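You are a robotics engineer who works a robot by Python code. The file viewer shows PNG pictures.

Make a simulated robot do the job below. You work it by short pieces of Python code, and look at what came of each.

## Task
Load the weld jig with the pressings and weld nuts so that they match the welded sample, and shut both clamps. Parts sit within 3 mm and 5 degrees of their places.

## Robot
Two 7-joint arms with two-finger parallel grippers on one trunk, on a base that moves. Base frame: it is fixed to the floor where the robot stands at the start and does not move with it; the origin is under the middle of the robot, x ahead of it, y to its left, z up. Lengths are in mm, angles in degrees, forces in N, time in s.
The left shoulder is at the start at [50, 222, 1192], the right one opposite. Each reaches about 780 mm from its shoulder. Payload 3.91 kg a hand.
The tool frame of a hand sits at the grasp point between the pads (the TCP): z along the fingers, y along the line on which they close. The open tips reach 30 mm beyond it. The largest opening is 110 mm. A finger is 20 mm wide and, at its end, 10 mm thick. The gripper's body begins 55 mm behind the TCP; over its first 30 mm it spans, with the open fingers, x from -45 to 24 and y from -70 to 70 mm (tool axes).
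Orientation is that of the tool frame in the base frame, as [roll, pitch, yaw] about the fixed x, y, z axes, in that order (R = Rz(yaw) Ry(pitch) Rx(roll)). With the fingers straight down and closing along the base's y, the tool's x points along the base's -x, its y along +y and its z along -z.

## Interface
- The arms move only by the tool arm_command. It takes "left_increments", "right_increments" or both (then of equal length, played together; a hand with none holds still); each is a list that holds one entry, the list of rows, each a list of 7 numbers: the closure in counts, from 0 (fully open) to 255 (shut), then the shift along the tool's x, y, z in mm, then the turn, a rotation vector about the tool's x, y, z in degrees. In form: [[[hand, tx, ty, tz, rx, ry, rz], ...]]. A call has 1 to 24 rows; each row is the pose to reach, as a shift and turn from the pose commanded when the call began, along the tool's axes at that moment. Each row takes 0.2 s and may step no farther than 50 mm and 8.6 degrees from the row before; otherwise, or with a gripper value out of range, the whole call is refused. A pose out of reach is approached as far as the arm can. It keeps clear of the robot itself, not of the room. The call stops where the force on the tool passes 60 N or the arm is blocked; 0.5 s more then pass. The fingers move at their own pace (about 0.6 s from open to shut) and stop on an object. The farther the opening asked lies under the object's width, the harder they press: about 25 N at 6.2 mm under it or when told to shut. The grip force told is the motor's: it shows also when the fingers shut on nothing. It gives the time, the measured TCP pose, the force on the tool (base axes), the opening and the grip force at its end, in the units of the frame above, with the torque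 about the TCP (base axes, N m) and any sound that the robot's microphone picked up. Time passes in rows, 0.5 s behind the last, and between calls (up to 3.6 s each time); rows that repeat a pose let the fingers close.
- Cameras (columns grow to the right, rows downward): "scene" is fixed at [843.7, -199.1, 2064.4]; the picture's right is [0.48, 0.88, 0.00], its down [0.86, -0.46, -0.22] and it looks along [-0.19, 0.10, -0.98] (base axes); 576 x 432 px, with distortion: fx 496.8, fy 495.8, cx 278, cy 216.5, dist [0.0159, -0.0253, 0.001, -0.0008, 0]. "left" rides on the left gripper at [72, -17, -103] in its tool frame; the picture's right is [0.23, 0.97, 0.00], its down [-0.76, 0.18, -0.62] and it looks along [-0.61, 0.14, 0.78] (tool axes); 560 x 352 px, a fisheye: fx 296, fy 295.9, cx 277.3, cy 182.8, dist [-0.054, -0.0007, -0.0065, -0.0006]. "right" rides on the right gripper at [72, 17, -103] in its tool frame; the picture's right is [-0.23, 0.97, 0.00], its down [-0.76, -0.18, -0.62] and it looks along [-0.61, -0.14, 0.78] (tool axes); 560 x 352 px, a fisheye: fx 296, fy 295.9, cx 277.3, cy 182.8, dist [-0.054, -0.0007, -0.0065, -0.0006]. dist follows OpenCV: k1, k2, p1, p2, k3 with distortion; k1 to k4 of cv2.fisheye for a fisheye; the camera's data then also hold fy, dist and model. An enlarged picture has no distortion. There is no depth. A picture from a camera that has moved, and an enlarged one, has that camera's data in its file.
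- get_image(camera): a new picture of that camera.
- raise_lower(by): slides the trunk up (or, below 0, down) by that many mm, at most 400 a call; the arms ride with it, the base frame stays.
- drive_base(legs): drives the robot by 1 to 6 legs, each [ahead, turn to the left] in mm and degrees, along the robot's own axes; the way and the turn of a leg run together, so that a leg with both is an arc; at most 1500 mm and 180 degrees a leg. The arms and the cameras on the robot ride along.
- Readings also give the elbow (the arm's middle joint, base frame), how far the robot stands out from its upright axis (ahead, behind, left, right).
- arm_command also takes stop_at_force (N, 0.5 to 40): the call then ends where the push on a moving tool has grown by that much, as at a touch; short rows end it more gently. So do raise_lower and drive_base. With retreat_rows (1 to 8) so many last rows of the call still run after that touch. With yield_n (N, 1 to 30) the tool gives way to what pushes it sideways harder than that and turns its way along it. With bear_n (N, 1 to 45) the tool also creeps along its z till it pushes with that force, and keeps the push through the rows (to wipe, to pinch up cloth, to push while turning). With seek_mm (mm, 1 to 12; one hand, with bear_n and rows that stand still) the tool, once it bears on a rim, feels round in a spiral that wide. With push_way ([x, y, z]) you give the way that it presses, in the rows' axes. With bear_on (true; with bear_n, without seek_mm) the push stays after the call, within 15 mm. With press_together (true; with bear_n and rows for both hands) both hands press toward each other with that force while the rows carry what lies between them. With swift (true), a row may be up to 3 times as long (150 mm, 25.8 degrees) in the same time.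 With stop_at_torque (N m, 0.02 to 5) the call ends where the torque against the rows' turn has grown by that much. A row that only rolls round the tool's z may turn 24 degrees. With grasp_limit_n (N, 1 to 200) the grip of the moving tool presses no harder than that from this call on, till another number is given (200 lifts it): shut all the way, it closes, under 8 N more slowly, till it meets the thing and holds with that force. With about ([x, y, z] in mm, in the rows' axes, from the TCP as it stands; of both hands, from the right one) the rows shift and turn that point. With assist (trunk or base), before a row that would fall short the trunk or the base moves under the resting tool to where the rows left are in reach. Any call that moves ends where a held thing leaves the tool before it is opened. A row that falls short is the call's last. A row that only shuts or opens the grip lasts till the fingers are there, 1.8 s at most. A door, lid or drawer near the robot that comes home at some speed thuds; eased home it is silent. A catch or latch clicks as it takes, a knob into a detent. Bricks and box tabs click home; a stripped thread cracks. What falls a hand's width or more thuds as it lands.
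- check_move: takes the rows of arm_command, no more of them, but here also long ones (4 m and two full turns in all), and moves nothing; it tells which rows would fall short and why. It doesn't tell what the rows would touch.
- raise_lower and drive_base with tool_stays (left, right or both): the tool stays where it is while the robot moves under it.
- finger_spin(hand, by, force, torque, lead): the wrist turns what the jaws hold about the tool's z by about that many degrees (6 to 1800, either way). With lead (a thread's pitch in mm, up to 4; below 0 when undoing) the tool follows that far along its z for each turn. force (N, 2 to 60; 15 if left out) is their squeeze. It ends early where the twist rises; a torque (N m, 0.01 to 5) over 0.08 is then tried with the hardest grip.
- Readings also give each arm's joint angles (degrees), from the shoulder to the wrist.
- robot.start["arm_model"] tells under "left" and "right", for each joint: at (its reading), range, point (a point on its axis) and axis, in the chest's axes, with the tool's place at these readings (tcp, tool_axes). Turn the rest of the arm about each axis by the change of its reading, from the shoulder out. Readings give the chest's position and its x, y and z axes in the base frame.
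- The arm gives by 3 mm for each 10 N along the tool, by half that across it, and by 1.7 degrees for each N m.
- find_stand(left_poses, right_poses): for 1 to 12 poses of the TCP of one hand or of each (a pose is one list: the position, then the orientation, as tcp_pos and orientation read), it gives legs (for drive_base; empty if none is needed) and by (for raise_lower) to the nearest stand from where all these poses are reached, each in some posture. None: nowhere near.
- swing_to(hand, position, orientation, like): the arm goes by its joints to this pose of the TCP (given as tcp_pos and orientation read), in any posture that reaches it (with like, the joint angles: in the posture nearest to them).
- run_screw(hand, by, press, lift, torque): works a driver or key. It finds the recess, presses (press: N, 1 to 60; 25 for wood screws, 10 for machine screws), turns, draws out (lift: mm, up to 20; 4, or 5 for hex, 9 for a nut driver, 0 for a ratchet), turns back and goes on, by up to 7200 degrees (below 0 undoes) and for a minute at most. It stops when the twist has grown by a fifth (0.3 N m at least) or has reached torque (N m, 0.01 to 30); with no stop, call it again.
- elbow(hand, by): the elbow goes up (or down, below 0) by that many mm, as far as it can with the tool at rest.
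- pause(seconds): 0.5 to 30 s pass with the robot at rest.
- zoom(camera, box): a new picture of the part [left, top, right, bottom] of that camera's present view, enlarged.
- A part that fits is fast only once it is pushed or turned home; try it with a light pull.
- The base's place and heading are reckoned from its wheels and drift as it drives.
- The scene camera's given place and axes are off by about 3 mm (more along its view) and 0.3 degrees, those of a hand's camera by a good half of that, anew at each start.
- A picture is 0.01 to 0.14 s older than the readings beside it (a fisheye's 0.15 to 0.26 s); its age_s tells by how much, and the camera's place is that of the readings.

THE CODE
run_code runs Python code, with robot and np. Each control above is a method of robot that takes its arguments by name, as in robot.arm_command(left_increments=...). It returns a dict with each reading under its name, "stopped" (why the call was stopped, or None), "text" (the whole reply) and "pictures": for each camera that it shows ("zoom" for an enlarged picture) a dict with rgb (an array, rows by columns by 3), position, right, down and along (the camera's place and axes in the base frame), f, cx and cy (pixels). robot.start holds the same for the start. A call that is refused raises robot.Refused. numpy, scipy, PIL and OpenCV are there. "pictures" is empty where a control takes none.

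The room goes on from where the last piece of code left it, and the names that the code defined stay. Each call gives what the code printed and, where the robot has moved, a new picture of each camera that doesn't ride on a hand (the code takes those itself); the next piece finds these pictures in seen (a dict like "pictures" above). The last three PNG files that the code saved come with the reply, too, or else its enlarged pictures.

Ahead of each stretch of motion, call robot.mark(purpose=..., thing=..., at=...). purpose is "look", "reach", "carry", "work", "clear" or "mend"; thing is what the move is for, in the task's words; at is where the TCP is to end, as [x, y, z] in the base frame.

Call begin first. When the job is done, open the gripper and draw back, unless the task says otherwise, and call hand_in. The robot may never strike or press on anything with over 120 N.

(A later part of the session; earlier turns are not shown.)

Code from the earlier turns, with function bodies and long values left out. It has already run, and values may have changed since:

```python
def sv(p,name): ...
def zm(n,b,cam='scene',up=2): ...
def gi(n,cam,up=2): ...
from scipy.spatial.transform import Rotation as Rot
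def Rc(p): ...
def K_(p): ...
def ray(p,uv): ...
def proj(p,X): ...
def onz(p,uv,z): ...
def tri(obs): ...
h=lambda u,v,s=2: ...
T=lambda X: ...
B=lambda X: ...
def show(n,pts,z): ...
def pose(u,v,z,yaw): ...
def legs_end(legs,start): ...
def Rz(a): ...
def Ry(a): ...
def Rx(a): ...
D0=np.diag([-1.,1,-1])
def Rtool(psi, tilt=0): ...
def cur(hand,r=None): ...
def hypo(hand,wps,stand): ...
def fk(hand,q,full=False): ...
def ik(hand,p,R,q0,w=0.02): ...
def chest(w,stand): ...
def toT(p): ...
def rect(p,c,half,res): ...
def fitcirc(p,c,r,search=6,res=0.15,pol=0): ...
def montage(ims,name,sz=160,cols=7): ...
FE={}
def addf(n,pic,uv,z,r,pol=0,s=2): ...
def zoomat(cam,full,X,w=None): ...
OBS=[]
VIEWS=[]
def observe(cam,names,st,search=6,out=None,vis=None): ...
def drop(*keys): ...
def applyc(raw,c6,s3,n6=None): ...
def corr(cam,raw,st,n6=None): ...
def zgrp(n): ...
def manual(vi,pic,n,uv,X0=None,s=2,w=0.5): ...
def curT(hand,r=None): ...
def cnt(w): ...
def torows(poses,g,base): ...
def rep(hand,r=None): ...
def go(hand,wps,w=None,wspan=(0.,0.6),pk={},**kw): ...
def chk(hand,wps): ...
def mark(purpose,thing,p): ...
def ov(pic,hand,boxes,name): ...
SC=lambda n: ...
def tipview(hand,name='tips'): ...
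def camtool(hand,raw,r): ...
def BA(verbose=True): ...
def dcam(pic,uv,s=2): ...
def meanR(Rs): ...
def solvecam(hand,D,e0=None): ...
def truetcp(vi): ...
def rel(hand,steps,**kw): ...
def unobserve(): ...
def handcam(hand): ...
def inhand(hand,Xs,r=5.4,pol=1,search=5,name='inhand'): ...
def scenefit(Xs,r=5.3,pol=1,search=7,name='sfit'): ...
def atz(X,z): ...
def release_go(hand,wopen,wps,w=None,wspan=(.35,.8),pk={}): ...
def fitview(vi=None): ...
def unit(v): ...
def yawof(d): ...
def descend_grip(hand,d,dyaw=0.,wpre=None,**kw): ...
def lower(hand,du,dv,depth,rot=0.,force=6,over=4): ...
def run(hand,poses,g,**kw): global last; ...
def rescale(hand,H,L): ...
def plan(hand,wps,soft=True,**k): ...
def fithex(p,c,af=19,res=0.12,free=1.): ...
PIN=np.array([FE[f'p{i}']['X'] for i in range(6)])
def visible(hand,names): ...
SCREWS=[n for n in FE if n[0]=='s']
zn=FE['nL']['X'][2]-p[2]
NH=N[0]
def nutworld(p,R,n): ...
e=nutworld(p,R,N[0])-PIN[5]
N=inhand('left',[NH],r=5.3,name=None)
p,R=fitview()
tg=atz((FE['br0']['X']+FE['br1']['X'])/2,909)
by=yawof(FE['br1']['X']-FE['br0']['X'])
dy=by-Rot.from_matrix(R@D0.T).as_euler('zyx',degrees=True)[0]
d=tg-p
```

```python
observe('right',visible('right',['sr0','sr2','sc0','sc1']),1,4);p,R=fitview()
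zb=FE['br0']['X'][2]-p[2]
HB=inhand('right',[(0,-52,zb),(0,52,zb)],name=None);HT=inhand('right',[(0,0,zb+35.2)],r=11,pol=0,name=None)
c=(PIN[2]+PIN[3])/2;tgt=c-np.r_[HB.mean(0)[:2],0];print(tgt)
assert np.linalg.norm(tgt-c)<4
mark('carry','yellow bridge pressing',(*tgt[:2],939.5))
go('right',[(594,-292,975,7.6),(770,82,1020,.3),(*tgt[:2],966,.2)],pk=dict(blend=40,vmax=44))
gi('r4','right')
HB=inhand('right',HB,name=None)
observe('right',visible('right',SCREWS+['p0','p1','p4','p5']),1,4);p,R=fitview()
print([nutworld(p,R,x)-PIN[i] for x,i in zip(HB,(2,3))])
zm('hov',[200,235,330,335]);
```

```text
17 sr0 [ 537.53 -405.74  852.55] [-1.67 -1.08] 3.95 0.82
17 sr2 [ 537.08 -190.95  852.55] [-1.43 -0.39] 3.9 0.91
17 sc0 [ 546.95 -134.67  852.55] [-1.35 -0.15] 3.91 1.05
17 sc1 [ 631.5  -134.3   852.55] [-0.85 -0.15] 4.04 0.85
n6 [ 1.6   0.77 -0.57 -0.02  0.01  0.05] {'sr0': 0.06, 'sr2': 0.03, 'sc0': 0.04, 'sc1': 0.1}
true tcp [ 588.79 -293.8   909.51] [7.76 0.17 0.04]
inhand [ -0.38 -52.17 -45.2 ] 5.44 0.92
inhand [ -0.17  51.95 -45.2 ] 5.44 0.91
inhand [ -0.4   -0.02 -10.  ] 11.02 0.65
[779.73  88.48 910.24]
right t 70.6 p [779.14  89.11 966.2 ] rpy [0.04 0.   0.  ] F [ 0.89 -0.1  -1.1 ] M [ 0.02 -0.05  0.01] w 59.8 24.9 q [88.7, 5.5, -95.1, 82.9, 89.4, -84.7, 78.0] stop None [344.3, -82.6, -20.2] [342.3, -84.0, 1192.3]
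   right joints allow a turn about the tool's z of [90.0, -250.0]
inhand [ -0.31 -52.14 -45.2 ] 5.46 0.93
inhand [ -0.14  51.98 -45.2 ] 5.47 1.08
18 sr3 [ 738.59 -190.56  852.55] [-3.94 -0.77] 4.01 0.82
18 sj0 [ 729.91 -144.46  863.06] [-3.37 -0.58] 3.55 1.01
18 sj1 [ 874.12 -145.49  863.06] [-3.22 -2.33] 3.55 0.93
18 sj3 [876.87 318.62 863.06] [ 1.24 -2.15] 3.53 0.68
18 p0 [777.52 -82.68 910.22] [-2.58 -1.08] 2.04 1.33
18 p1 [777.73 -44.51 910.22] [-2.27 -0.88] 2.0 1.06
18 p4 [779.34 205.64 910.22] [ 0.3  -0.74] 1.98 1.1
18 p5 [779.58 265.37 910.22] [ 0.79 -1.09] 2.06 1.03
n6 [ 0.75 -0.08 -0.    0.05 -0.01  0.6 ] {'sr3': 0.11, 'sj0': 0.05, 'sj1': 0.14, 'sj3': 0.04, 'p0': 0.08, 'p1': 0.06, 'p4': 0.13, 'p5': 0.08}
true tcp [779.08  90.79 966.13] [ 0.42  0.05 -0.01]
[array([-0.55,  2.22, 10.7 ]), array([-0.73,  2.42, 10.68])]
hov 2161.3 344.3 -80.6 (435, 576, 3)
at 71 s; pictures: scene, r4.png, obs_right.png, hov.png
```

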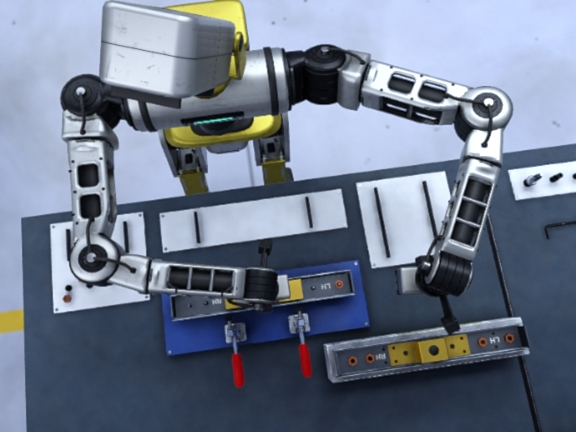

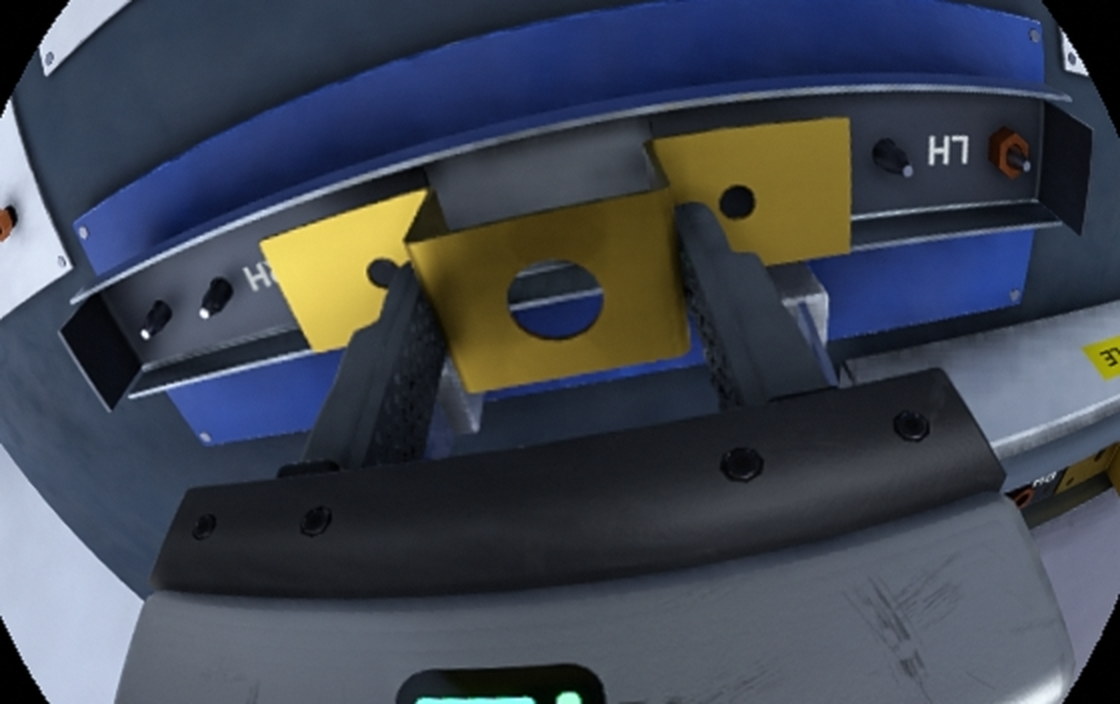

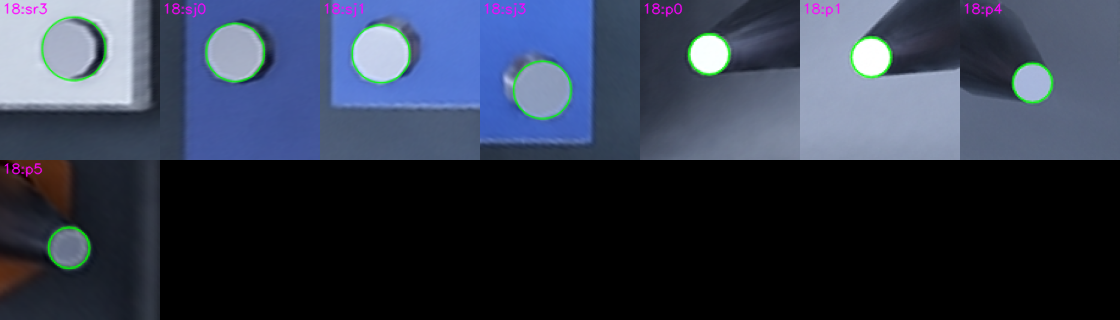

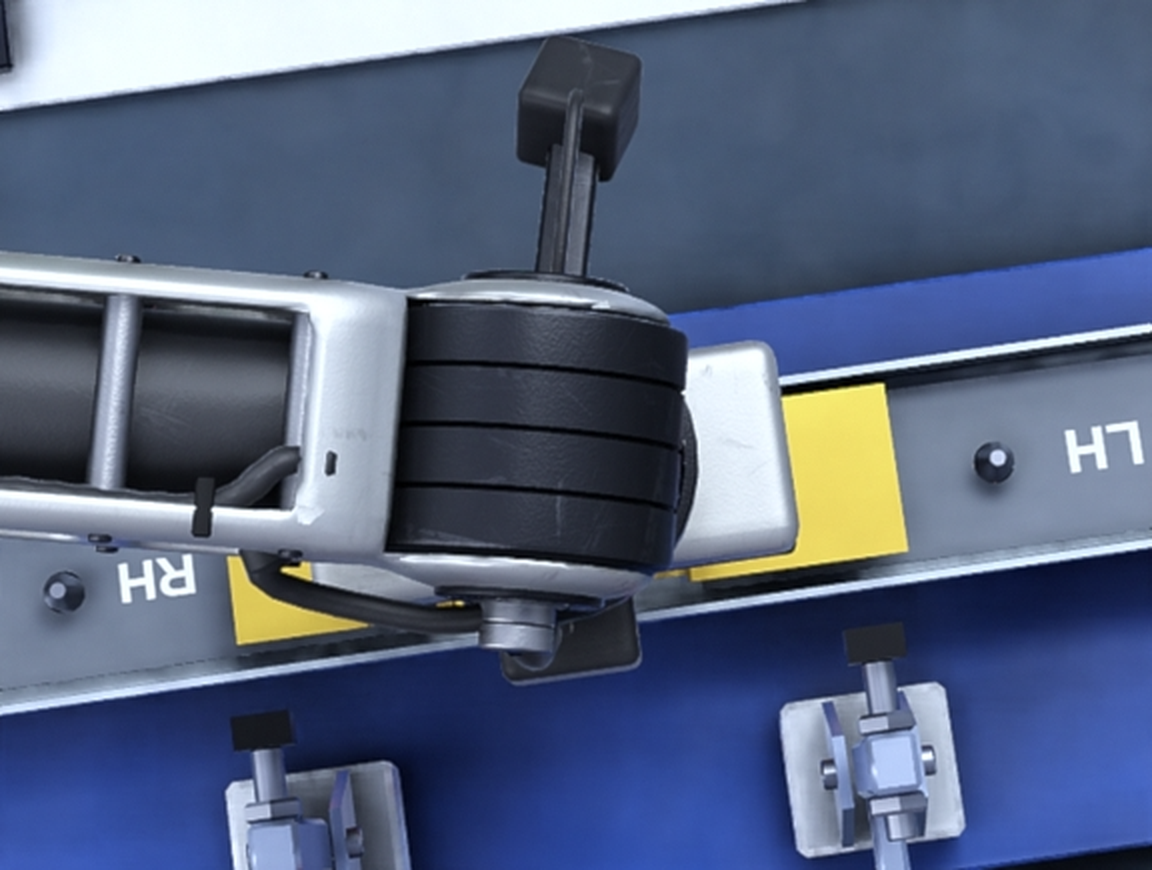

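```python
lower('right',.6,-2.3,26,-.1,force=6,over=4)
gi('r5','right')
observe('right',visible('right',['sj0','sr3','p0','p1','p4','p5']),1,4);p,R=fitview()
print([nutworld(p,R,x)-PIN[i] for x,i in zip(HB,(2,3))])
```

```text
right t 73.2 p [780.92  86.89 941.3 ] rpy [ 0.04  0.   -0.  ] F [1.54 3.03 0.  ] M [-0.04  0.    0.04] w 59.8 24.9 q [86.0, 5.8, -96.5, 82.6, 87.0, -82.6, 77.6] stop stopped in row 10 (right hand): the force on the tool changed by as much as was asked; the commanded pose now lies on the row's line, as far along as the tool got [344.3, -82.5, -20.2] [342.3, -83.8, 1192.2]
   right joints allow a turn about the tool's z of [90.0, -250.0]
   stopped in row 10 (right hand) the force on the tool changed by as much as was asked; the commanded pose now lies on the row's line, as far along as the tool got
19 sj0 [ 732.43 -146.53  863.06] [-0.86 -2.65] 3.56 1.0
19 sr3 [ 741.53 -192.56  852.55] [-1.   -2.77] 4.05 0.8
19 p0 [779.86 -84.72 910.22] [-0.24 -3.13] 2.05 1.34
19 p1 [779.8  -46.38 910.22] [-0.2  -2.76] 2.01 1.09
19 p4 [779.42 206.36 910.22] [ 0.38 -0.02] 2.0 1.01
19 p5 [779.25 267.06 910.22] [0.45 0.6 ] 2.08 1.04
n6 [ 0.66  1.22 -1.39 -0.05  0.01  0.1 ] {'sj0': 0.07, 'sr3': 0.09, 'p0': 0.09, 'p1': 0.07, 'p4': 0.05, 'p5': 0.03}
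true tcp [779.45  87.69 940.37] [0.04 0.1  0.04]
[array([ -0.56,  -0.84, -15.1 ]), array([ -0.05,  -0.64, -15.04])]
at 73 s; pictures: scene, r5.png, obs_right.png
```

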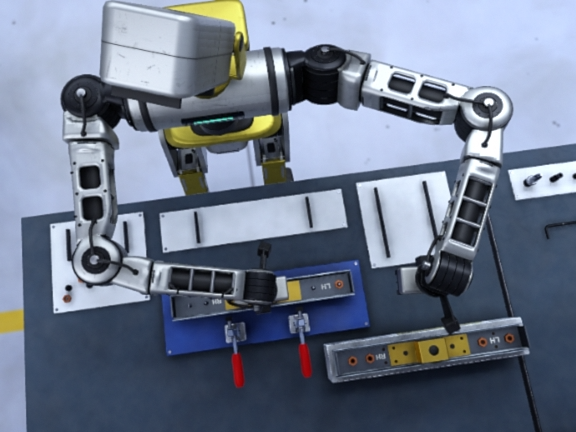

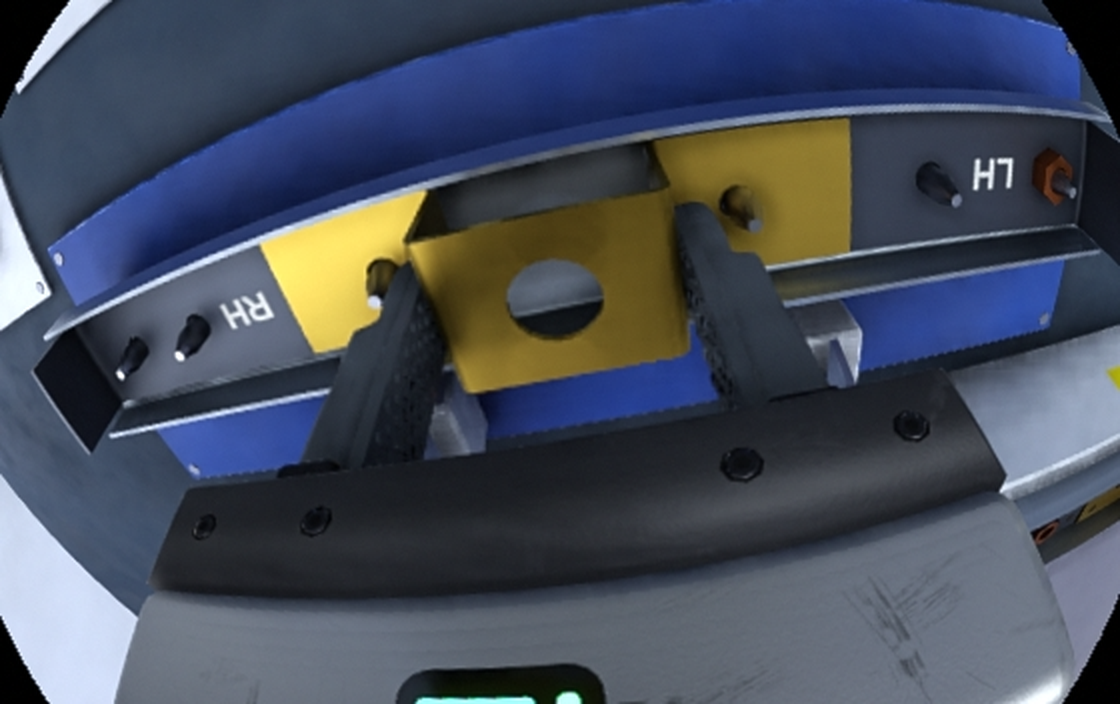

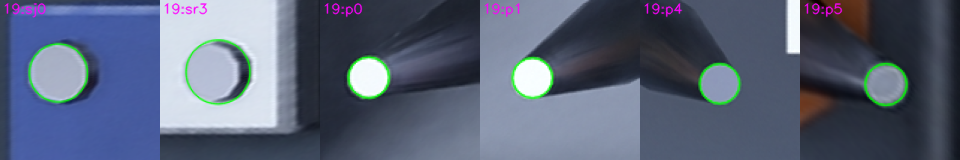

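```python
assert chk('right',[(779,87,1000,0),(696,-222,1000,0),(696,-222,892,0),(696,-222,1000,0),(779,210,1000,0),(779,210,920,0)])
mark('clear','yellow bridge pressing',(780,87,985))
rel('right',[(0,.5,0,67),(0,.5,12),(0,.5,32),(-1,-2,44)])
X=FE['nC']['X']
mark('reach','weld nut',(*X[:2],X[2]+24))
go('right',[(698,-214,995,0),(*X[:2],X[2]+52,0)],w=30,pk=dict(blend=40,vmax=46))
gi('r6','right')
_observe=observe
def obs_fit(hand,names,search=4):
    observe(hand,visible(hand,names),1,search);vi=len(VIEWS)-1
    for _ in range(3):
        p,R=fitview();c=corr(hand,VIEWS[vi]['raw'],1,VIEWS[vi]['n6']);O=[o for o in OBS if o['v']==vi];er=[]
        for o in O:
            d=Rc(c)@o['d'];x=FE[o['n']]['X']-c['position'];er.append(np.linalg.norm(x-d*(x@d)))
        if max(er)<.6: break
        drop(f"{vi}:{O[int(np.argmax(er))]['n']}")
    return p,R
p,R=obs_fit('right',SCREWS+['nA','nB','nC'])
```

```text
every row is in reach
right t 74.7 p [778.19  83.63 985.2 ] rpy [ 0.04  0.   -0.  ] F [-0.28 -0.1   0.9 ] M [-0.02 -0.02  0.01] w 67.0 0.0 q [89.9, 7.0, -92.8, 84.7, 90.2, -87.1, 78.1] stop None [344.3, -82.6, -20.2] [342.3, -84.0, 1192.3]
   right joints allow a turn about the tool's z of [90.0, -250.0]
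right t 77.1 p [ 695.85 -222.61  920.5 ] rpy [0.04 0.   0.1 ] F [-0.62  0.52  0.9 ] M [ 0.02 -0.02  0.02] w 30.0 0.1 q [83.3, 68.9, -100.3, 124.6, 78.4, -77.8, 57.6] stop None [344.3, -82.6, -20.2] [343.3, -82.7, 1192.6]
   right joints allow a turn about the tool's z of [110.0, -230.0]
20 sr1 [ 739.54 -401.02  852.55] [-3.81  2.98] 4.28 0.49
20 sr3 [ 743.14 -185.58  852.55] [0.6  4.21] 3.81 0.16
20 sj0 [ 728.04 -147.42  863.06] [-5.25 -3.54] 3.74 0.35
20 nA [ 674.72 -335.19  860.68] [-4.3   3.85] 5.07 1.19
20 nB [ 718.31 -373.54  860.52] [-2.79  3.39] 5.22 0.29
20 nC [ 690.89 -222.75  868.56] [-4.7 -0.8] 5.05 1.49
n6 [ 2.1   0.66  4.69  0.14  0.13 -0.1 ] {'sr1': 0.43, 'sr3': 6.94, 'sj0': 0.89, 'nA': 1.61, 'nB': 1.01, 'nC': 0.96}
true tcp [ 695.14 -222.48  923.51] [-0.2  -0.07  0.21]
n6 [ 1.77  0.64  5.52  0.28  0.09 -0.08] {'sr1': 0.51, 'sj0': 0.19, 'nA': 1.59, 'nB': 1.08, 'nC': 0.74}
true tcp [ 694.89 -222.24  924.36] [-0.19 -0.11  0.35]
n6 [ 1.54  0.88  5.09  0.27  0.01 -0.15] {'sr1': 0.27, 'sj0': 0.15, 'nB': 0.91, 'nC': 0.89}
true tcp [ 694.79 -222.1   924.04] [-0.26 -0.2   0.34]
at 77 s; pictures: scene, r6.png, obs_right.png
```

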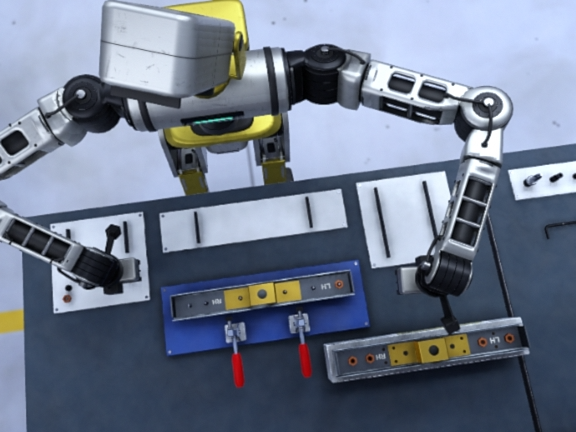

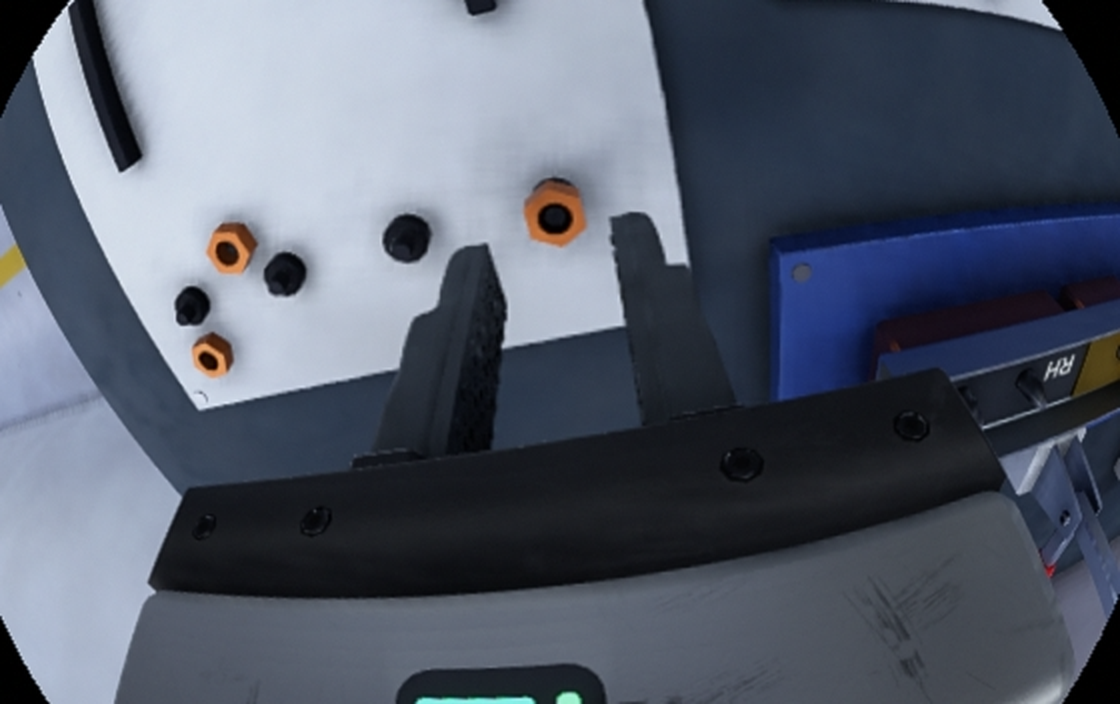

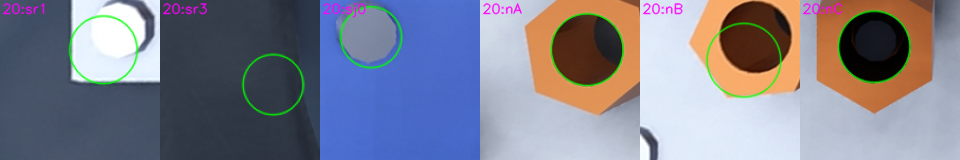

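```python
unobserve()
r=robot.get_image(camera='right');print(r['taken'],T(r['pictures']['right']['position']),r['pictures']['right']['age_s'])
p,R=obs_fit('right',['sr1','sj0','nA','nB','nC'],8)
```

```text
[ 621.75 -205.61 1022.6 ] 0.237
20 sr1 [ 736.68 -398.44  852.55] [-6.67  5.56] 3.9 0.71
20 sj0 [ 727.19 -147.6   863.06] [-6.1  -3.72] 3.73 0.37
20 nA [ 674.72 -335.19  860.68] [-4.3   3.85] 5.07 1.21
20 nB [ 715.03 -371.91  860.52] [-6.08  5.03] 5.05 1.34
20 nC [ 690.89 -222.75  868.56] [-4.7 -0.8] 5.05 1.48
n6 [ 1.95  1.25  6.17 -0.01 -0.03  0.11] {'sr1': 0.09, 'sj0': 0.06, 'nA': 0.17, 'nB': 0.11, 'nC': 0.16}
true tcp [ 695.34 -221.92  925.23] [-0.   -0.23  0.06]
at 77 s; pictures: obs_right.png
```

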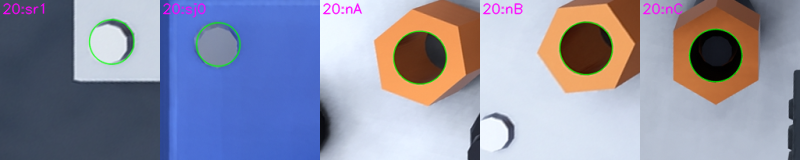

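```python
last=robot.pause(seconds=0.5);rep('right')
p,R=obs_fit('right',['sr1','sj0','nA','nB','nC'],8)
```

```text
right t 77.6 p [ 695.97 -222.35  921.  ] rpy [ 0.04 -0.1   0.1 ] F [-0.55  1.18 -0.2 ] M [ 0.01  0.01 -0.01] w 30.0 0.1 q [83.4, 68.9, -100.3, 124.7, 78.4, -77.8, 57.7] stop None [344.3, -82.6, -20.2] [343.3, -82.6, 1192.5]
   left_mean force [0.13, 0.2, 0.38]
   right_mean force [-0.14, 0.13, 0.11]
21 sr1 [ 740.41 -404.14  852.55] [-2.94 -0.14] 4.02 0.69
21 sj0 [ 731.16 -145.37  863.06] [-2.13 -1.49] 3.68 0.39
21 nA [ 676.48 -339.17  860.68] [-2.54 -0.13] 5.27 1.21
21 nB [ 718.17 -377.04  860.52] [-2.94 -0.11] 5.23 1.36
21 nC [ 693.13 -222.9   868.56] [-2.46 -0.95] 5.23 1.49
n6 [ 1.9   0.94  0.88 -0.02  0.    0.13] {'sr1': 0.07, 'sj0': 0.17, 'nA': 0.1, 'nB': 0.08, 'nC': 0.12}
true tcp [ 695.22 -221.79  920.39] [ 0.04 -0.27  0.06]
at 78 s; pictures: scene, obs_right.png
```

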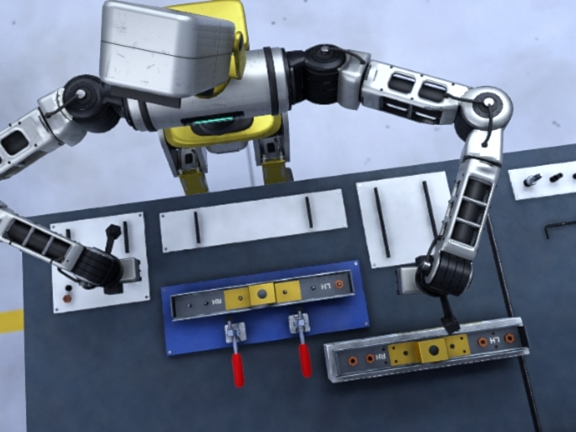

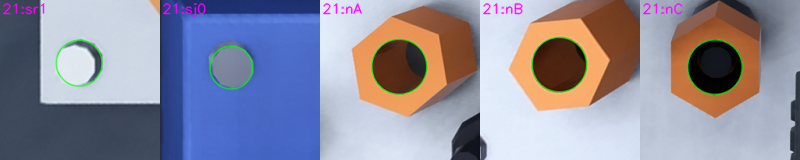

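```python
OBS[:]=[o for o in OBS if o['v']!=20]
def grip_nut(hand,n,p,dy=0.,dz=24.,off=(0,0),wpre=24):
    tg=FE[n]['X']+[off[0],off[1],dz];d=tg-p;assert np.hypot(*d[:2])<6,d
    descend_grip(hand,d,dy,wpre)
    assert 15<last[hand+'_gripper_width']<18
grip_nut('right','nC',p)
p,R=obs_fit('right',['sr1','sj0','nA','nB'],6)
NH=inhand('right',[(0,0,FE['nC']['X'][2]-p[2])],r=5.3,name=None)[0]
assert np.hypot(*NH[:2])<3
t4=PIN[4][:2]-NH[:2]
mark('carry','weld nut',(*t4,925))
go('right',[(696,-222,975,0),(755,40,1008,0),(777,202,1005,.2),(t4[0],t4[1]-1,967,.2)],pk=dict(blend=35,vmax=44))
gi('r7','right')
N=inhand('right',[NH],r=5.3,name=None)
p,R=obs_fit('right',['sj2','sj3','sl1','p2','p3','p4','p5'],6);e=nutworld(p,R,N[0])-PIN[4];print(e)
```

```text
right t 79.2 p [ 696.37 -221.13  890.9 ] rpy [-0.06 -0.2   0.1 ] F [-0.27  0.43 -0.2 ] M [-0.01  0.03 -0.02] w 16.0 24.9 q [79.6, 67.2, -101.8, 122.4, 74.5, -74.2, 58.1] stop None [344.3, -82.6, -20.2] [343.3, -82.7, 1192.5]
   right joints allow a turn about the tool's z of [110.0, -230.0]
22 sr1 [ 740.95 -404.68  852.55] [-2.4  -0.68] 3.92 0.68
22 sj0 [ 731.37 -145.51  863.06] [-1.92 -1.63] 3.64 0.34
22 nA [ 677.09 -339.65  860.68] [-1.93 -0.61] 5.27 1.29
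22 nB [ 718.87 -377.61  860.52] [-2.23 -0.68] 5.25 1.4
n6 [ 1.53  1.17  0.55  0.01 -0.01  0.09] {'sr1': 0.11, 'sj0': 0.02, 'nA': 0.11, 'nB': 0.04}
true tcp [ 696.84 -221.13  891.12] [-0.02 -0.22 -0.03]
inhand [ -1.19   0.   -22.56] 5.28 1.34
right t 82.5 p [779.85 206.02 967.3 ] rpy [ 0.04  0.1  -0.3 ] F [ 0.36  0.46 -0.4 ] M [-0.04  0.   -0.01] w 16.3 23.8 q [87.2, -18.7, -93.9, 53.8, 89.5, -86.1, 73.0] stop None [344.3, -82.6, -20.2] [343.3, -83.4, 1191.8]
   right joints allow a turn about the tool's z of [100.0, -240.0]
inhand [ -0.74  -0.37 -22.56] 4.88 0.49
23 sj3 [874.62 319.48 863.06] [-1.01 -1.29] 3.52 0.76
23 sl1 [739.42 364.55 852.55] [-0.97 -1.72] 3.88 0.95
23 p2 [778.06  34.99 910.24] [-1.6  -1.43] 1.52 0.47
23 p3 [778.   139.44 910.24] [-1.25 -0.89] 1.97 1.21
23 p4 [777.76 205.32 910.22] [-1.28 -1.06] 1.97 0.96
23 p5 [777.58 265.2  910.22] [-1.21 -1.26] 1.97 1.06
n6 [1.35 0.77 0.27 0.09 0.06 0.09] {'sj3': 0.17, 'sl1': 0.21, 'p2': 0.25, 'p3': 0.21, 'p4': 0.05, 'p5': 0.06}
true tcp [779.23 204.92 966.69] [ 0.02 -0.06 -0.13]
[-0.53 -1.89 33.91]
at 83 s; pictures: scene, r7.png, obs_right.png
```

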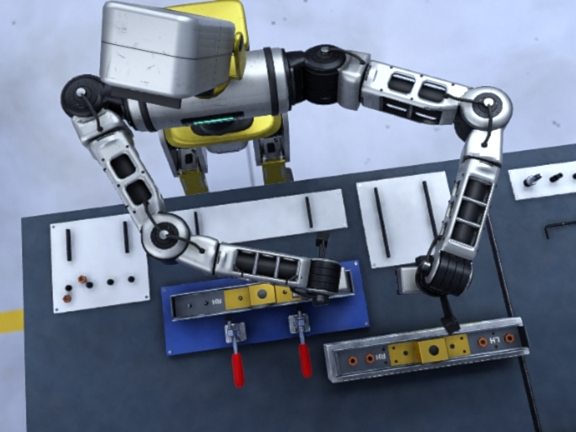

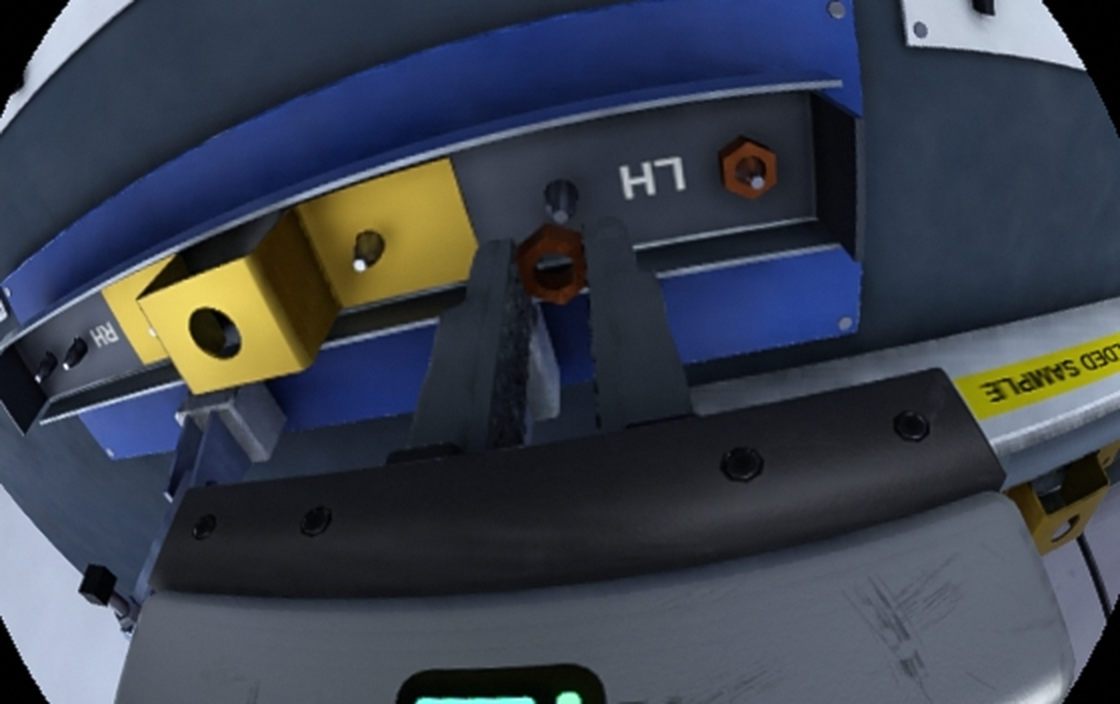

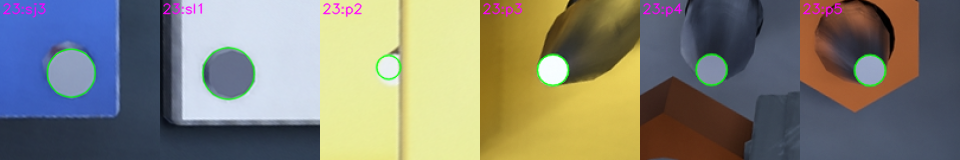

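```python
N=inhand('right',[NH],r=5.3,pol=0,search=1.5,name=None)
drop('23:p2');p,R=fitview();e=nutworld(p,R,N[0])-PIN[4];print(e)
assert np.linalg.norm(N[0]-NH)<.7
lower('right',-e[0],-e[1],e[2]+8.5,.15,force=5,over=3)
gi('r8','right')
p,R=obs_fit('right',['sj3','sl1','p3','p4','p5'],5);print(nutworld(p,R,N[0])-PIN[4])
```

```text
inhand [ -1.19  -0.   -22.56] 5.3 0.62
n6 [1.17 1.05 0.59 0.02 0.07 0.02] {'sj3': 0.18, 'sl1': 0.14, 'p3': 0.03, 'p4': 0.08, 'p5': 0.03}
true tcp [779.02 205.   967.02] [-0.04 -0.05 -0.2 ]
[-1.19 -1.47 34.23]
right t 85.5 p [781.45 205.76 925.4 ] rpy [ 0.44 -0.   -0.3 ] F [-0.36 -0.46  1.1 ] M [ 0.01  0.03 -0.02] w 16.3 25.0 q [83.3, -20.0, -97.9, 50.6, 88.6, -81.8, 71.1] stop stopped in row 12 (right hand): the force on the tool changed by as much as was asked; the commanded pose now lies on the row's line, as far along as the tool got [344.3, -82.6, -20.2] [343.2, -83.4, 1192.3]
   right joints allow a turn about the tool's z of [100.0, -240.0]
   stopped in row 12 (right hand) the force on the tool changed by as much as was asked; the commanded pose now lies on the row's line, as far along as the tool got
24 sl1 [741.05 366.24 852.55] [ 0.65 -0.03] 3.89 1.04
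24 p3 [779.58 140.18 910.24] [ 0.33 -0.15] 1.98 1.22
24 p4 [779.49 206.29 910.22] [ 0.45 -0.09] 1.96 0.83
24 p5 [779.46 266.46 910.22] [0.66 0.  ] 1.98 1.08
n6 [-0.43  0.03 -0.06 -0.    0.01  0.06] {'sl1': 0.04, 'p3': 0.08, 'p4': 0.03, 'p5': 0.11}
true tcp [780.6  206.73 924.66] [ 0.46 -0.07 -0.12]
[ 0.4   0.29 -8.13]
at 86 s; pictures: scene, r8.png, obs_right.png
```

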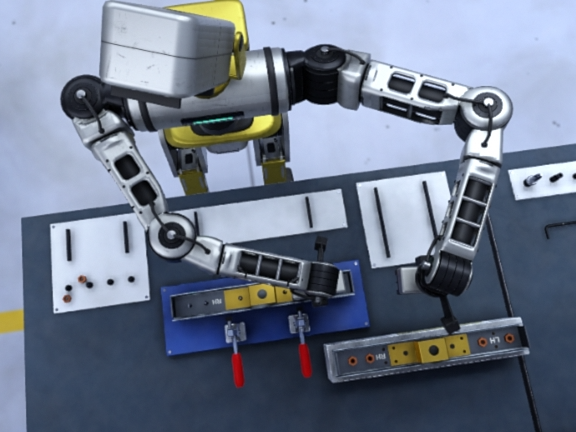

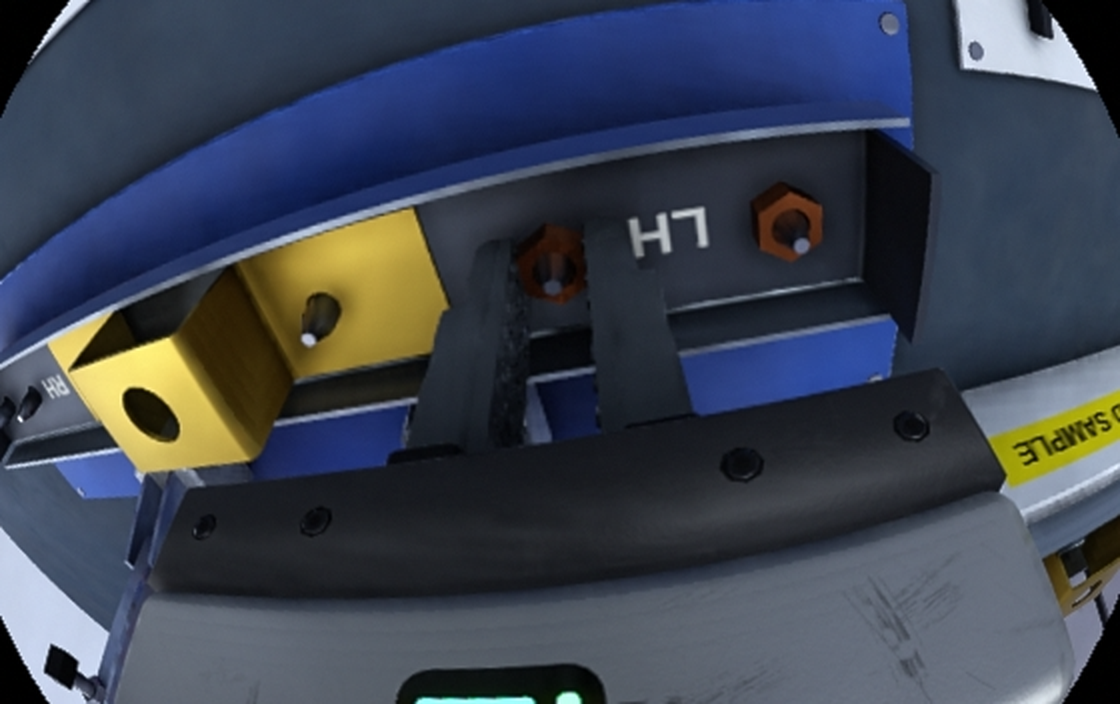

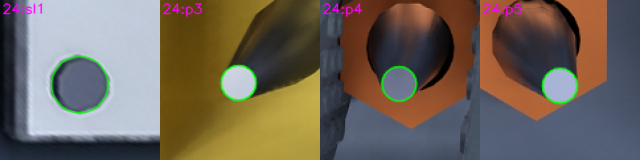

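```python
mark('clear','weld nut',(780,205,975))
rel('right',[(0,0,0,23),(0,0,14),(0,-1,38),(-2,-4,56)])
X=FE['nA']['X'];offA=(Rz(10)@[-3.5,0,0])[:2]
mark('reach','weld nut',(*(X[:2]+offA),X[2]+24))
go('right',[(755,100,1000,2),(678,-332,975,10),(*(X[:2]+offA),X[2]+52,10)],w=26,pk=dict(blend=40,vmax=46))
gi('r9','right')
p,R=obs_fit('right',['sr1','sr3','sj0','sc1','nA','nB'],8)
```

```text
right t 87.0 p [780.32 202.77 983.3 ] rpy [ 0.44 -0.1  -0.2 ] F [ 0.   0.  -0.2] M [-0.02  0.02  0.01] w 23.3 0.0 q [88.9, -18.0, -92.9, 54.9, 90.5, -87.4, 72.8] stop None [344.3, -82.6, -20.2] [343.3, -83.5, 1192.3]
   right joints allow a turn about the tool's z of [100.0, -240.0]
right t 90.6 p [ 674.81 -341.97  913.3 ] rpy [9.64 0.13 0.18] F [0.39 0.68 0.1 ] M [0. 0. 0.] w 25.9 0.1 q [82.5, 88.2, -100.7, 119.7, 80.7, -74.4, 23.5] stop None [344.3, -82.6, -20.2] [343.3, -83.4, 1191.3]
   right joints allow a turn about the tool's z of [140.0, -190.0]
25 sr1 [ 737.56 -408.05  852.55] [-5.79 -4.05] 4.03 0.43
25 sc1 [ 631.06 -133.66  852.55] [-1.29  0.49] 3.96 0.99
25 nA [ 677.98 -339.22  860.68] [-1.04 -0.18] 5.3 1.06
25 nB [ 726.9  -369.7   860.52] [5.79 7.23] 5.3 0.25
n6 [ 1.35  0.09 -0.66  0.02 -0.03  0.02] {'sr1': 5.75, 'sc1': 0.07, 'nA': 0.06, 'nB': 9.65}
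true tcp [ 673.98 -341.26  912.29] [9.7  0.02 0.2 ]
n6 [ 2.91  0.15 -0.48 -0.05 -0.09  0.51] {'sr1': 3.45, 'sc1': 0.04, 'nA': 1.83}
true tcp [ 675.69 -340.71  912.57] [10.18 -0.05  0.14]
n6 [ 1.27  0.2  -0.52 -0.   -0.01 -0.02] {'sc1': 0.03, 'nA': 0.01}
true tcp [ 673.87 -341.25  912.42] [9.66 0.03 0.18]
at 91 s; pictures: scene, r9.png, obs_right.png
```

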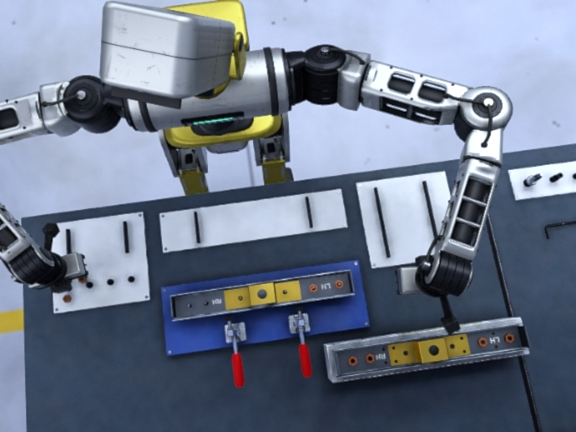

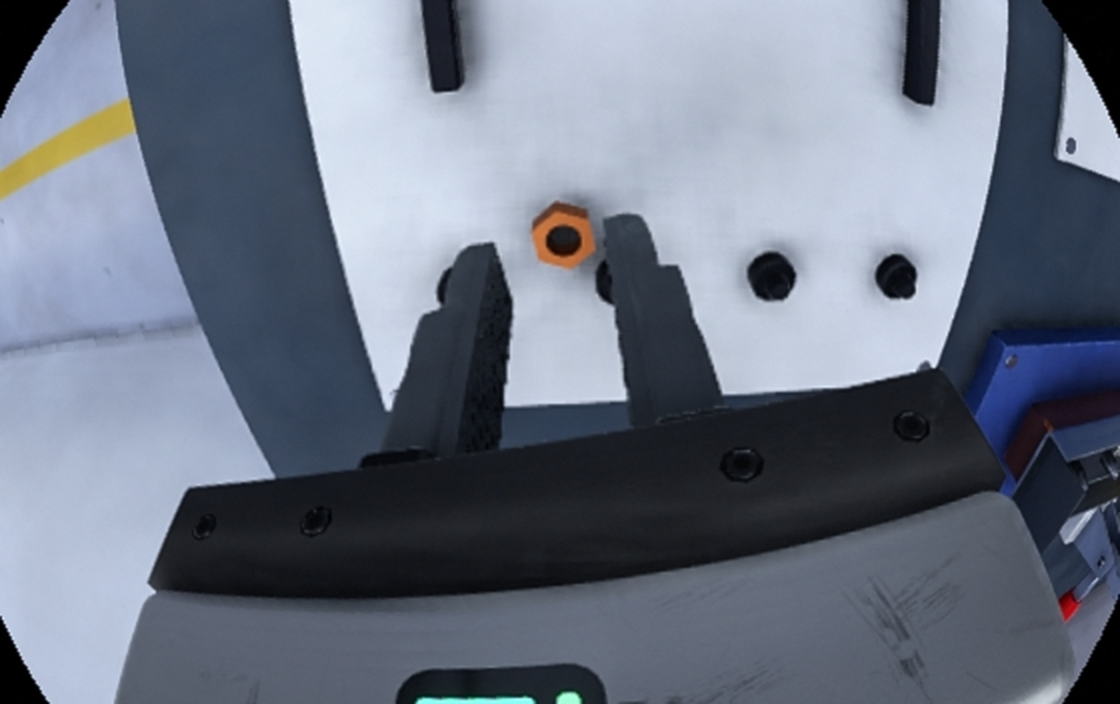

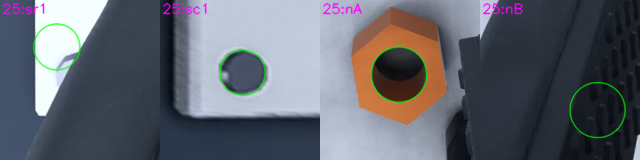

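```python
grip_nut('right','nA',p,.3,24.6,offA+[-.7,-.2],23)
p,R=obs_fit('right',['sc1'],5)
zn=FE['nA']['X'][2]-(p[2]+curT('right')[0][2]-.3)/2
NH=inhand('right',[(3.5,0,zn)],r=5.3,name=None)[0]
assert abs(NH[0]-3.5)<3 and abs(NH[1])<1
t1=PIN[1][:2]-NH[:2]
mark('carry','weld nut',(*t1,925))
go('right',[(676,-339,975,10),(772,-52,1005,.4),(t1[0]+.5,t1[1],967,.2)],pk=dict(blend=35,vmax=44))
gi('r10','right')
N=inhand('right',[NH],r=5.3,pol=0,search=1.5,name=None)
p,R=obs_fit('right',['sj0','sj1','sr3','p0','p1','p2'],6);e=nutworld(p,R,N[0])-PIN[1];print(e)
```

```text
right t 92.1 p [ 674.37 -339.36  884.3 ] rpy [10.14  0.12  0.08] F [-0.   -0.85  0.  ] M [ 0.01  0.01 -0.02] w 16.3 24.4 q [79.0, 86.1, -102.8, 117.6, 78.0, -69.5, 24.0] stop None [344.3, -82.6, -20.2] [343.3, -83.5, 1191.3]
   right joints allow a turn about the tool's z of [140.0, -190.0]
Traceback (most recent call last):
  File "code56", line 2, in <module>
    p,R=obs_fit('right',['sc1'],5)
        ~~~~~~~^^^^^^^^^^^^^^^^^^^
  File "code50", line 12, in obs_fit
    p,R=fitview();c=corr(hand,VIEWS[vi]['raw'],1,VIEWS[vi]['n6']);O=[o for o in OBS if o['v']==vi];er=[]
        ~~~~~~~^^
  File "code31", line 10, in fitview
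    print('n6',s.x,dict(zip([o['n'] for o in O],f(s.x,True).round(2).tolist())))
                                                ~^^^^^^^^^^
  File "code31", line 7, in f
    if raw: return np.linalg.norm(r,axis=1)
                   ~~~~~~~~~~~~~~^^^^^^^^^^
numpy.exceptions.AxisError: axis 1 is out of bounds for array of dimension 1
at 92 s; pictures: scene
```

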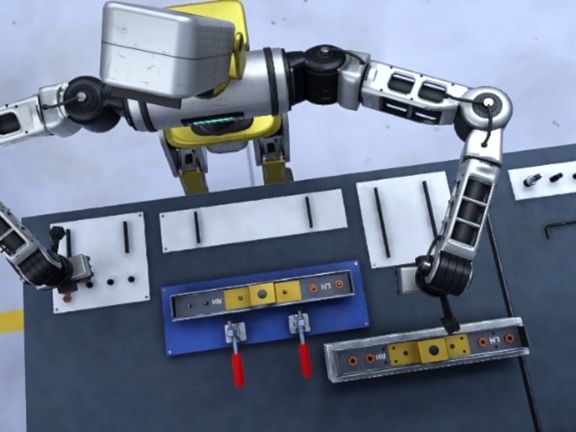

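```python
unobserve()
zn=FE['nA']['X'][2]-884.3
NH=inhand('right',[(3.5,0,zn)],r=5.3,name=None)[0]
assert abs(NH[0]-3.5)<3 and abs(NH[1])<1
t1=PIN[1][:2]-NH[:2]
mark('carry','weld nut',(*t1,925))
go('right',[(675,-339,975,10),(772,-52,1005,.4),(t1[0]+.5,t1[1],967,.2)],pk=dict(blend=35,vmax=44))
gi('r10','right')
N=inhand('right',[NH],r=5.3,pol=0,search=1.5,name=None)
p,R=obs_fit('right',['sj0','sj1','sr3','p0','p1','p2'],6);e=nutworld(p,R,N[0])-PIN[1];print(e)
```

```text
inhand [  4.94  -0.09 -23.62] 5.34 0.94
right t 94.8 p [775.08 -42.6  965.3 ] rpy [0.24 0.   0.1 ] F [-0.76  0.04  0.1 ] M [0.01 0.   0.  ] w 16.3 25.1 q [89.1, 29.9, -95.8, 101.9, 87.9, -84.1, 72.2] stop None [344.3, -82.6, -20.2] [342.0, -82.5, 1191.4]
   right joints allow a turn about the tool's z of [100.0, -240.0]
inhand [  4.97  -0.09 -23.62] 5.33 0.83
26 sj0 [ 732.66 -143.05  863.06] [-0.62  0.83] 3.49 1.17
26 sj1 [ 875.66 -142.86  863.06] [-1.67  0.29] 3.47 0.71
26 sr3 [ 741.57 -188.58  852.55] [-0.96  1.21] 3.87 0.64
26 p0 [779.07 -81.29 910.22] [-1.04  0.3 ] 1.96 1.29
26 p1 [779.05 -43.59 910.22] [-0.95  0.04] 1.96 1.15
26 p2 [778.87  35.74 910.24] [-0.78 -0.67] 1.95 0.9
n6 [ 0.31  0.07  1.38 -0.03  0.02  0.12] {'sj0': 0.1, 'sj1': 0.15, 'sr3': 0.15, 'p0': 0.03, 'p1': 0.04, 'p2': 0.01}
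true tcp [775.13 -41.76 966.58] [ 0.31  0.01 -0.06]
[ 0.11  1.79 32.74]
at 95 s; pictures: scene, r10.png, obs_right.png
```

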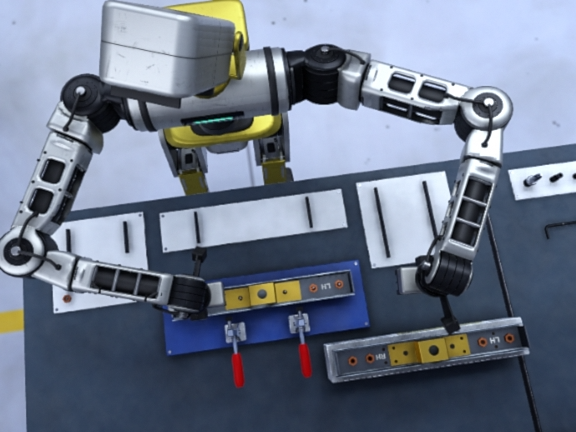

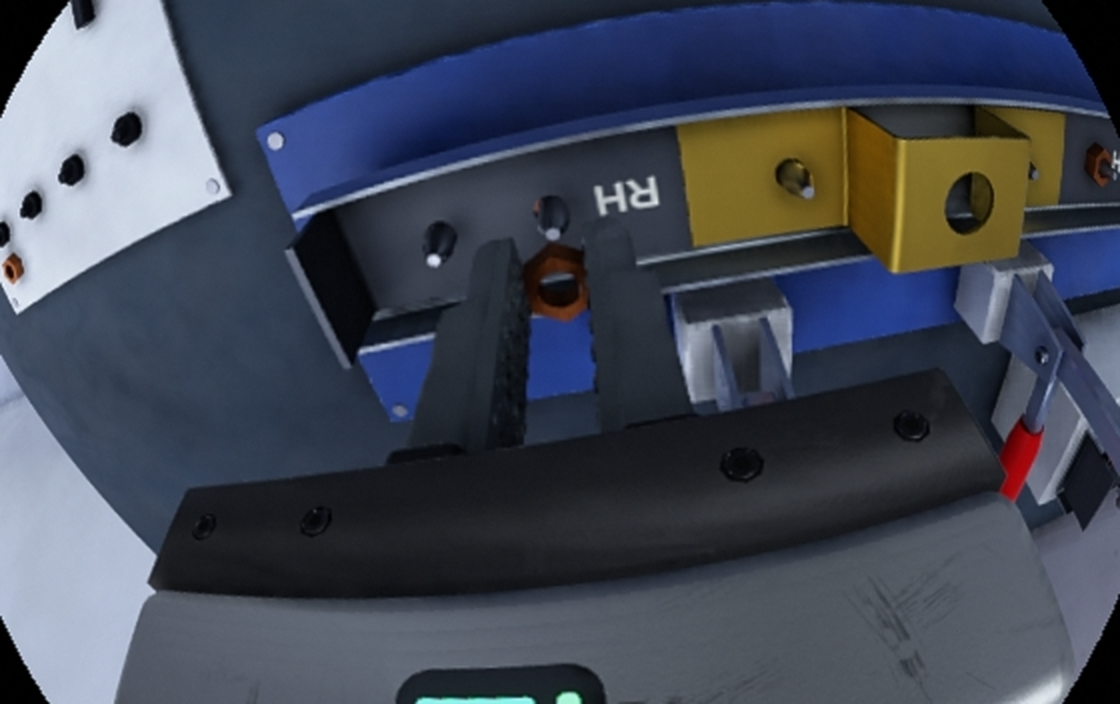

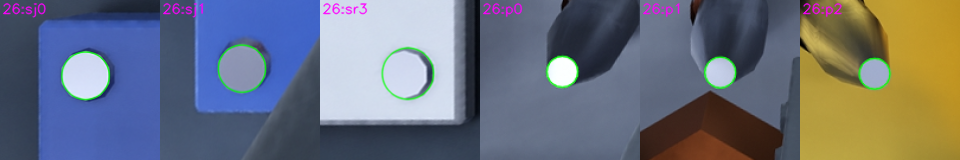

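```python
lower('right',-e[0]-.3,-e[1]+.2,e[2]+8.2,0.,force=5,over=3)
gi('r11','right')
p,R=obs_fit('right',['sj0','sr3','p0','p1','p2'],5);print(nutworld(p,R,N[0])-PIN[1])
```

```text
right t 97.4 p [776.11 -43.07 924.5 ] rpy [0.34 0.   0.1 ] F [ 0.55 -1.18  2.3 ] M [-0.03  0.01  0.01] w 16.3 24.8 q [84.7, 29.6, -98.0, 100.5, 83.4, -80.5, 71.9] stop None [344.3, -82.6, -20.2] [341.8, -82.5, 1191.5]
   right joints allow a turn about the tool's z of [100.0, -240.0]
27 sj0 [ 731.39 -144.19  863.06] [-1.9  -0.31] 3.49 1.18
27 sr3 [ 740.34 -189.72  852.55] [-2.2   0.06] 3.93 0.69
27 p0 [777.85 -82.47 910.22] [-2.26 -0.87] 1.96 1.26
27 p1 [777.79 -44.8  910.22] [-2.2  -1.17] 1.94 0.93
27 p2 [777.73  34.58 910.24] [-1.92 -1.83] 1.95 0.85
n6 [ 1.43  1.29  1.03 -0.06 -0.02  0.11] {'sj0': 0.04, 'sr3': 0.14, 'p0': 0.08, 'p1': 0.02, 'p2': 0.05}
true tcp [775.24 -43.18 925.68] [ 0.33 -0.04 -0.01]
[ 0.24  0.38 -8.16]
at 97 s; pictures: scene, r11.png, obs_right.png
```

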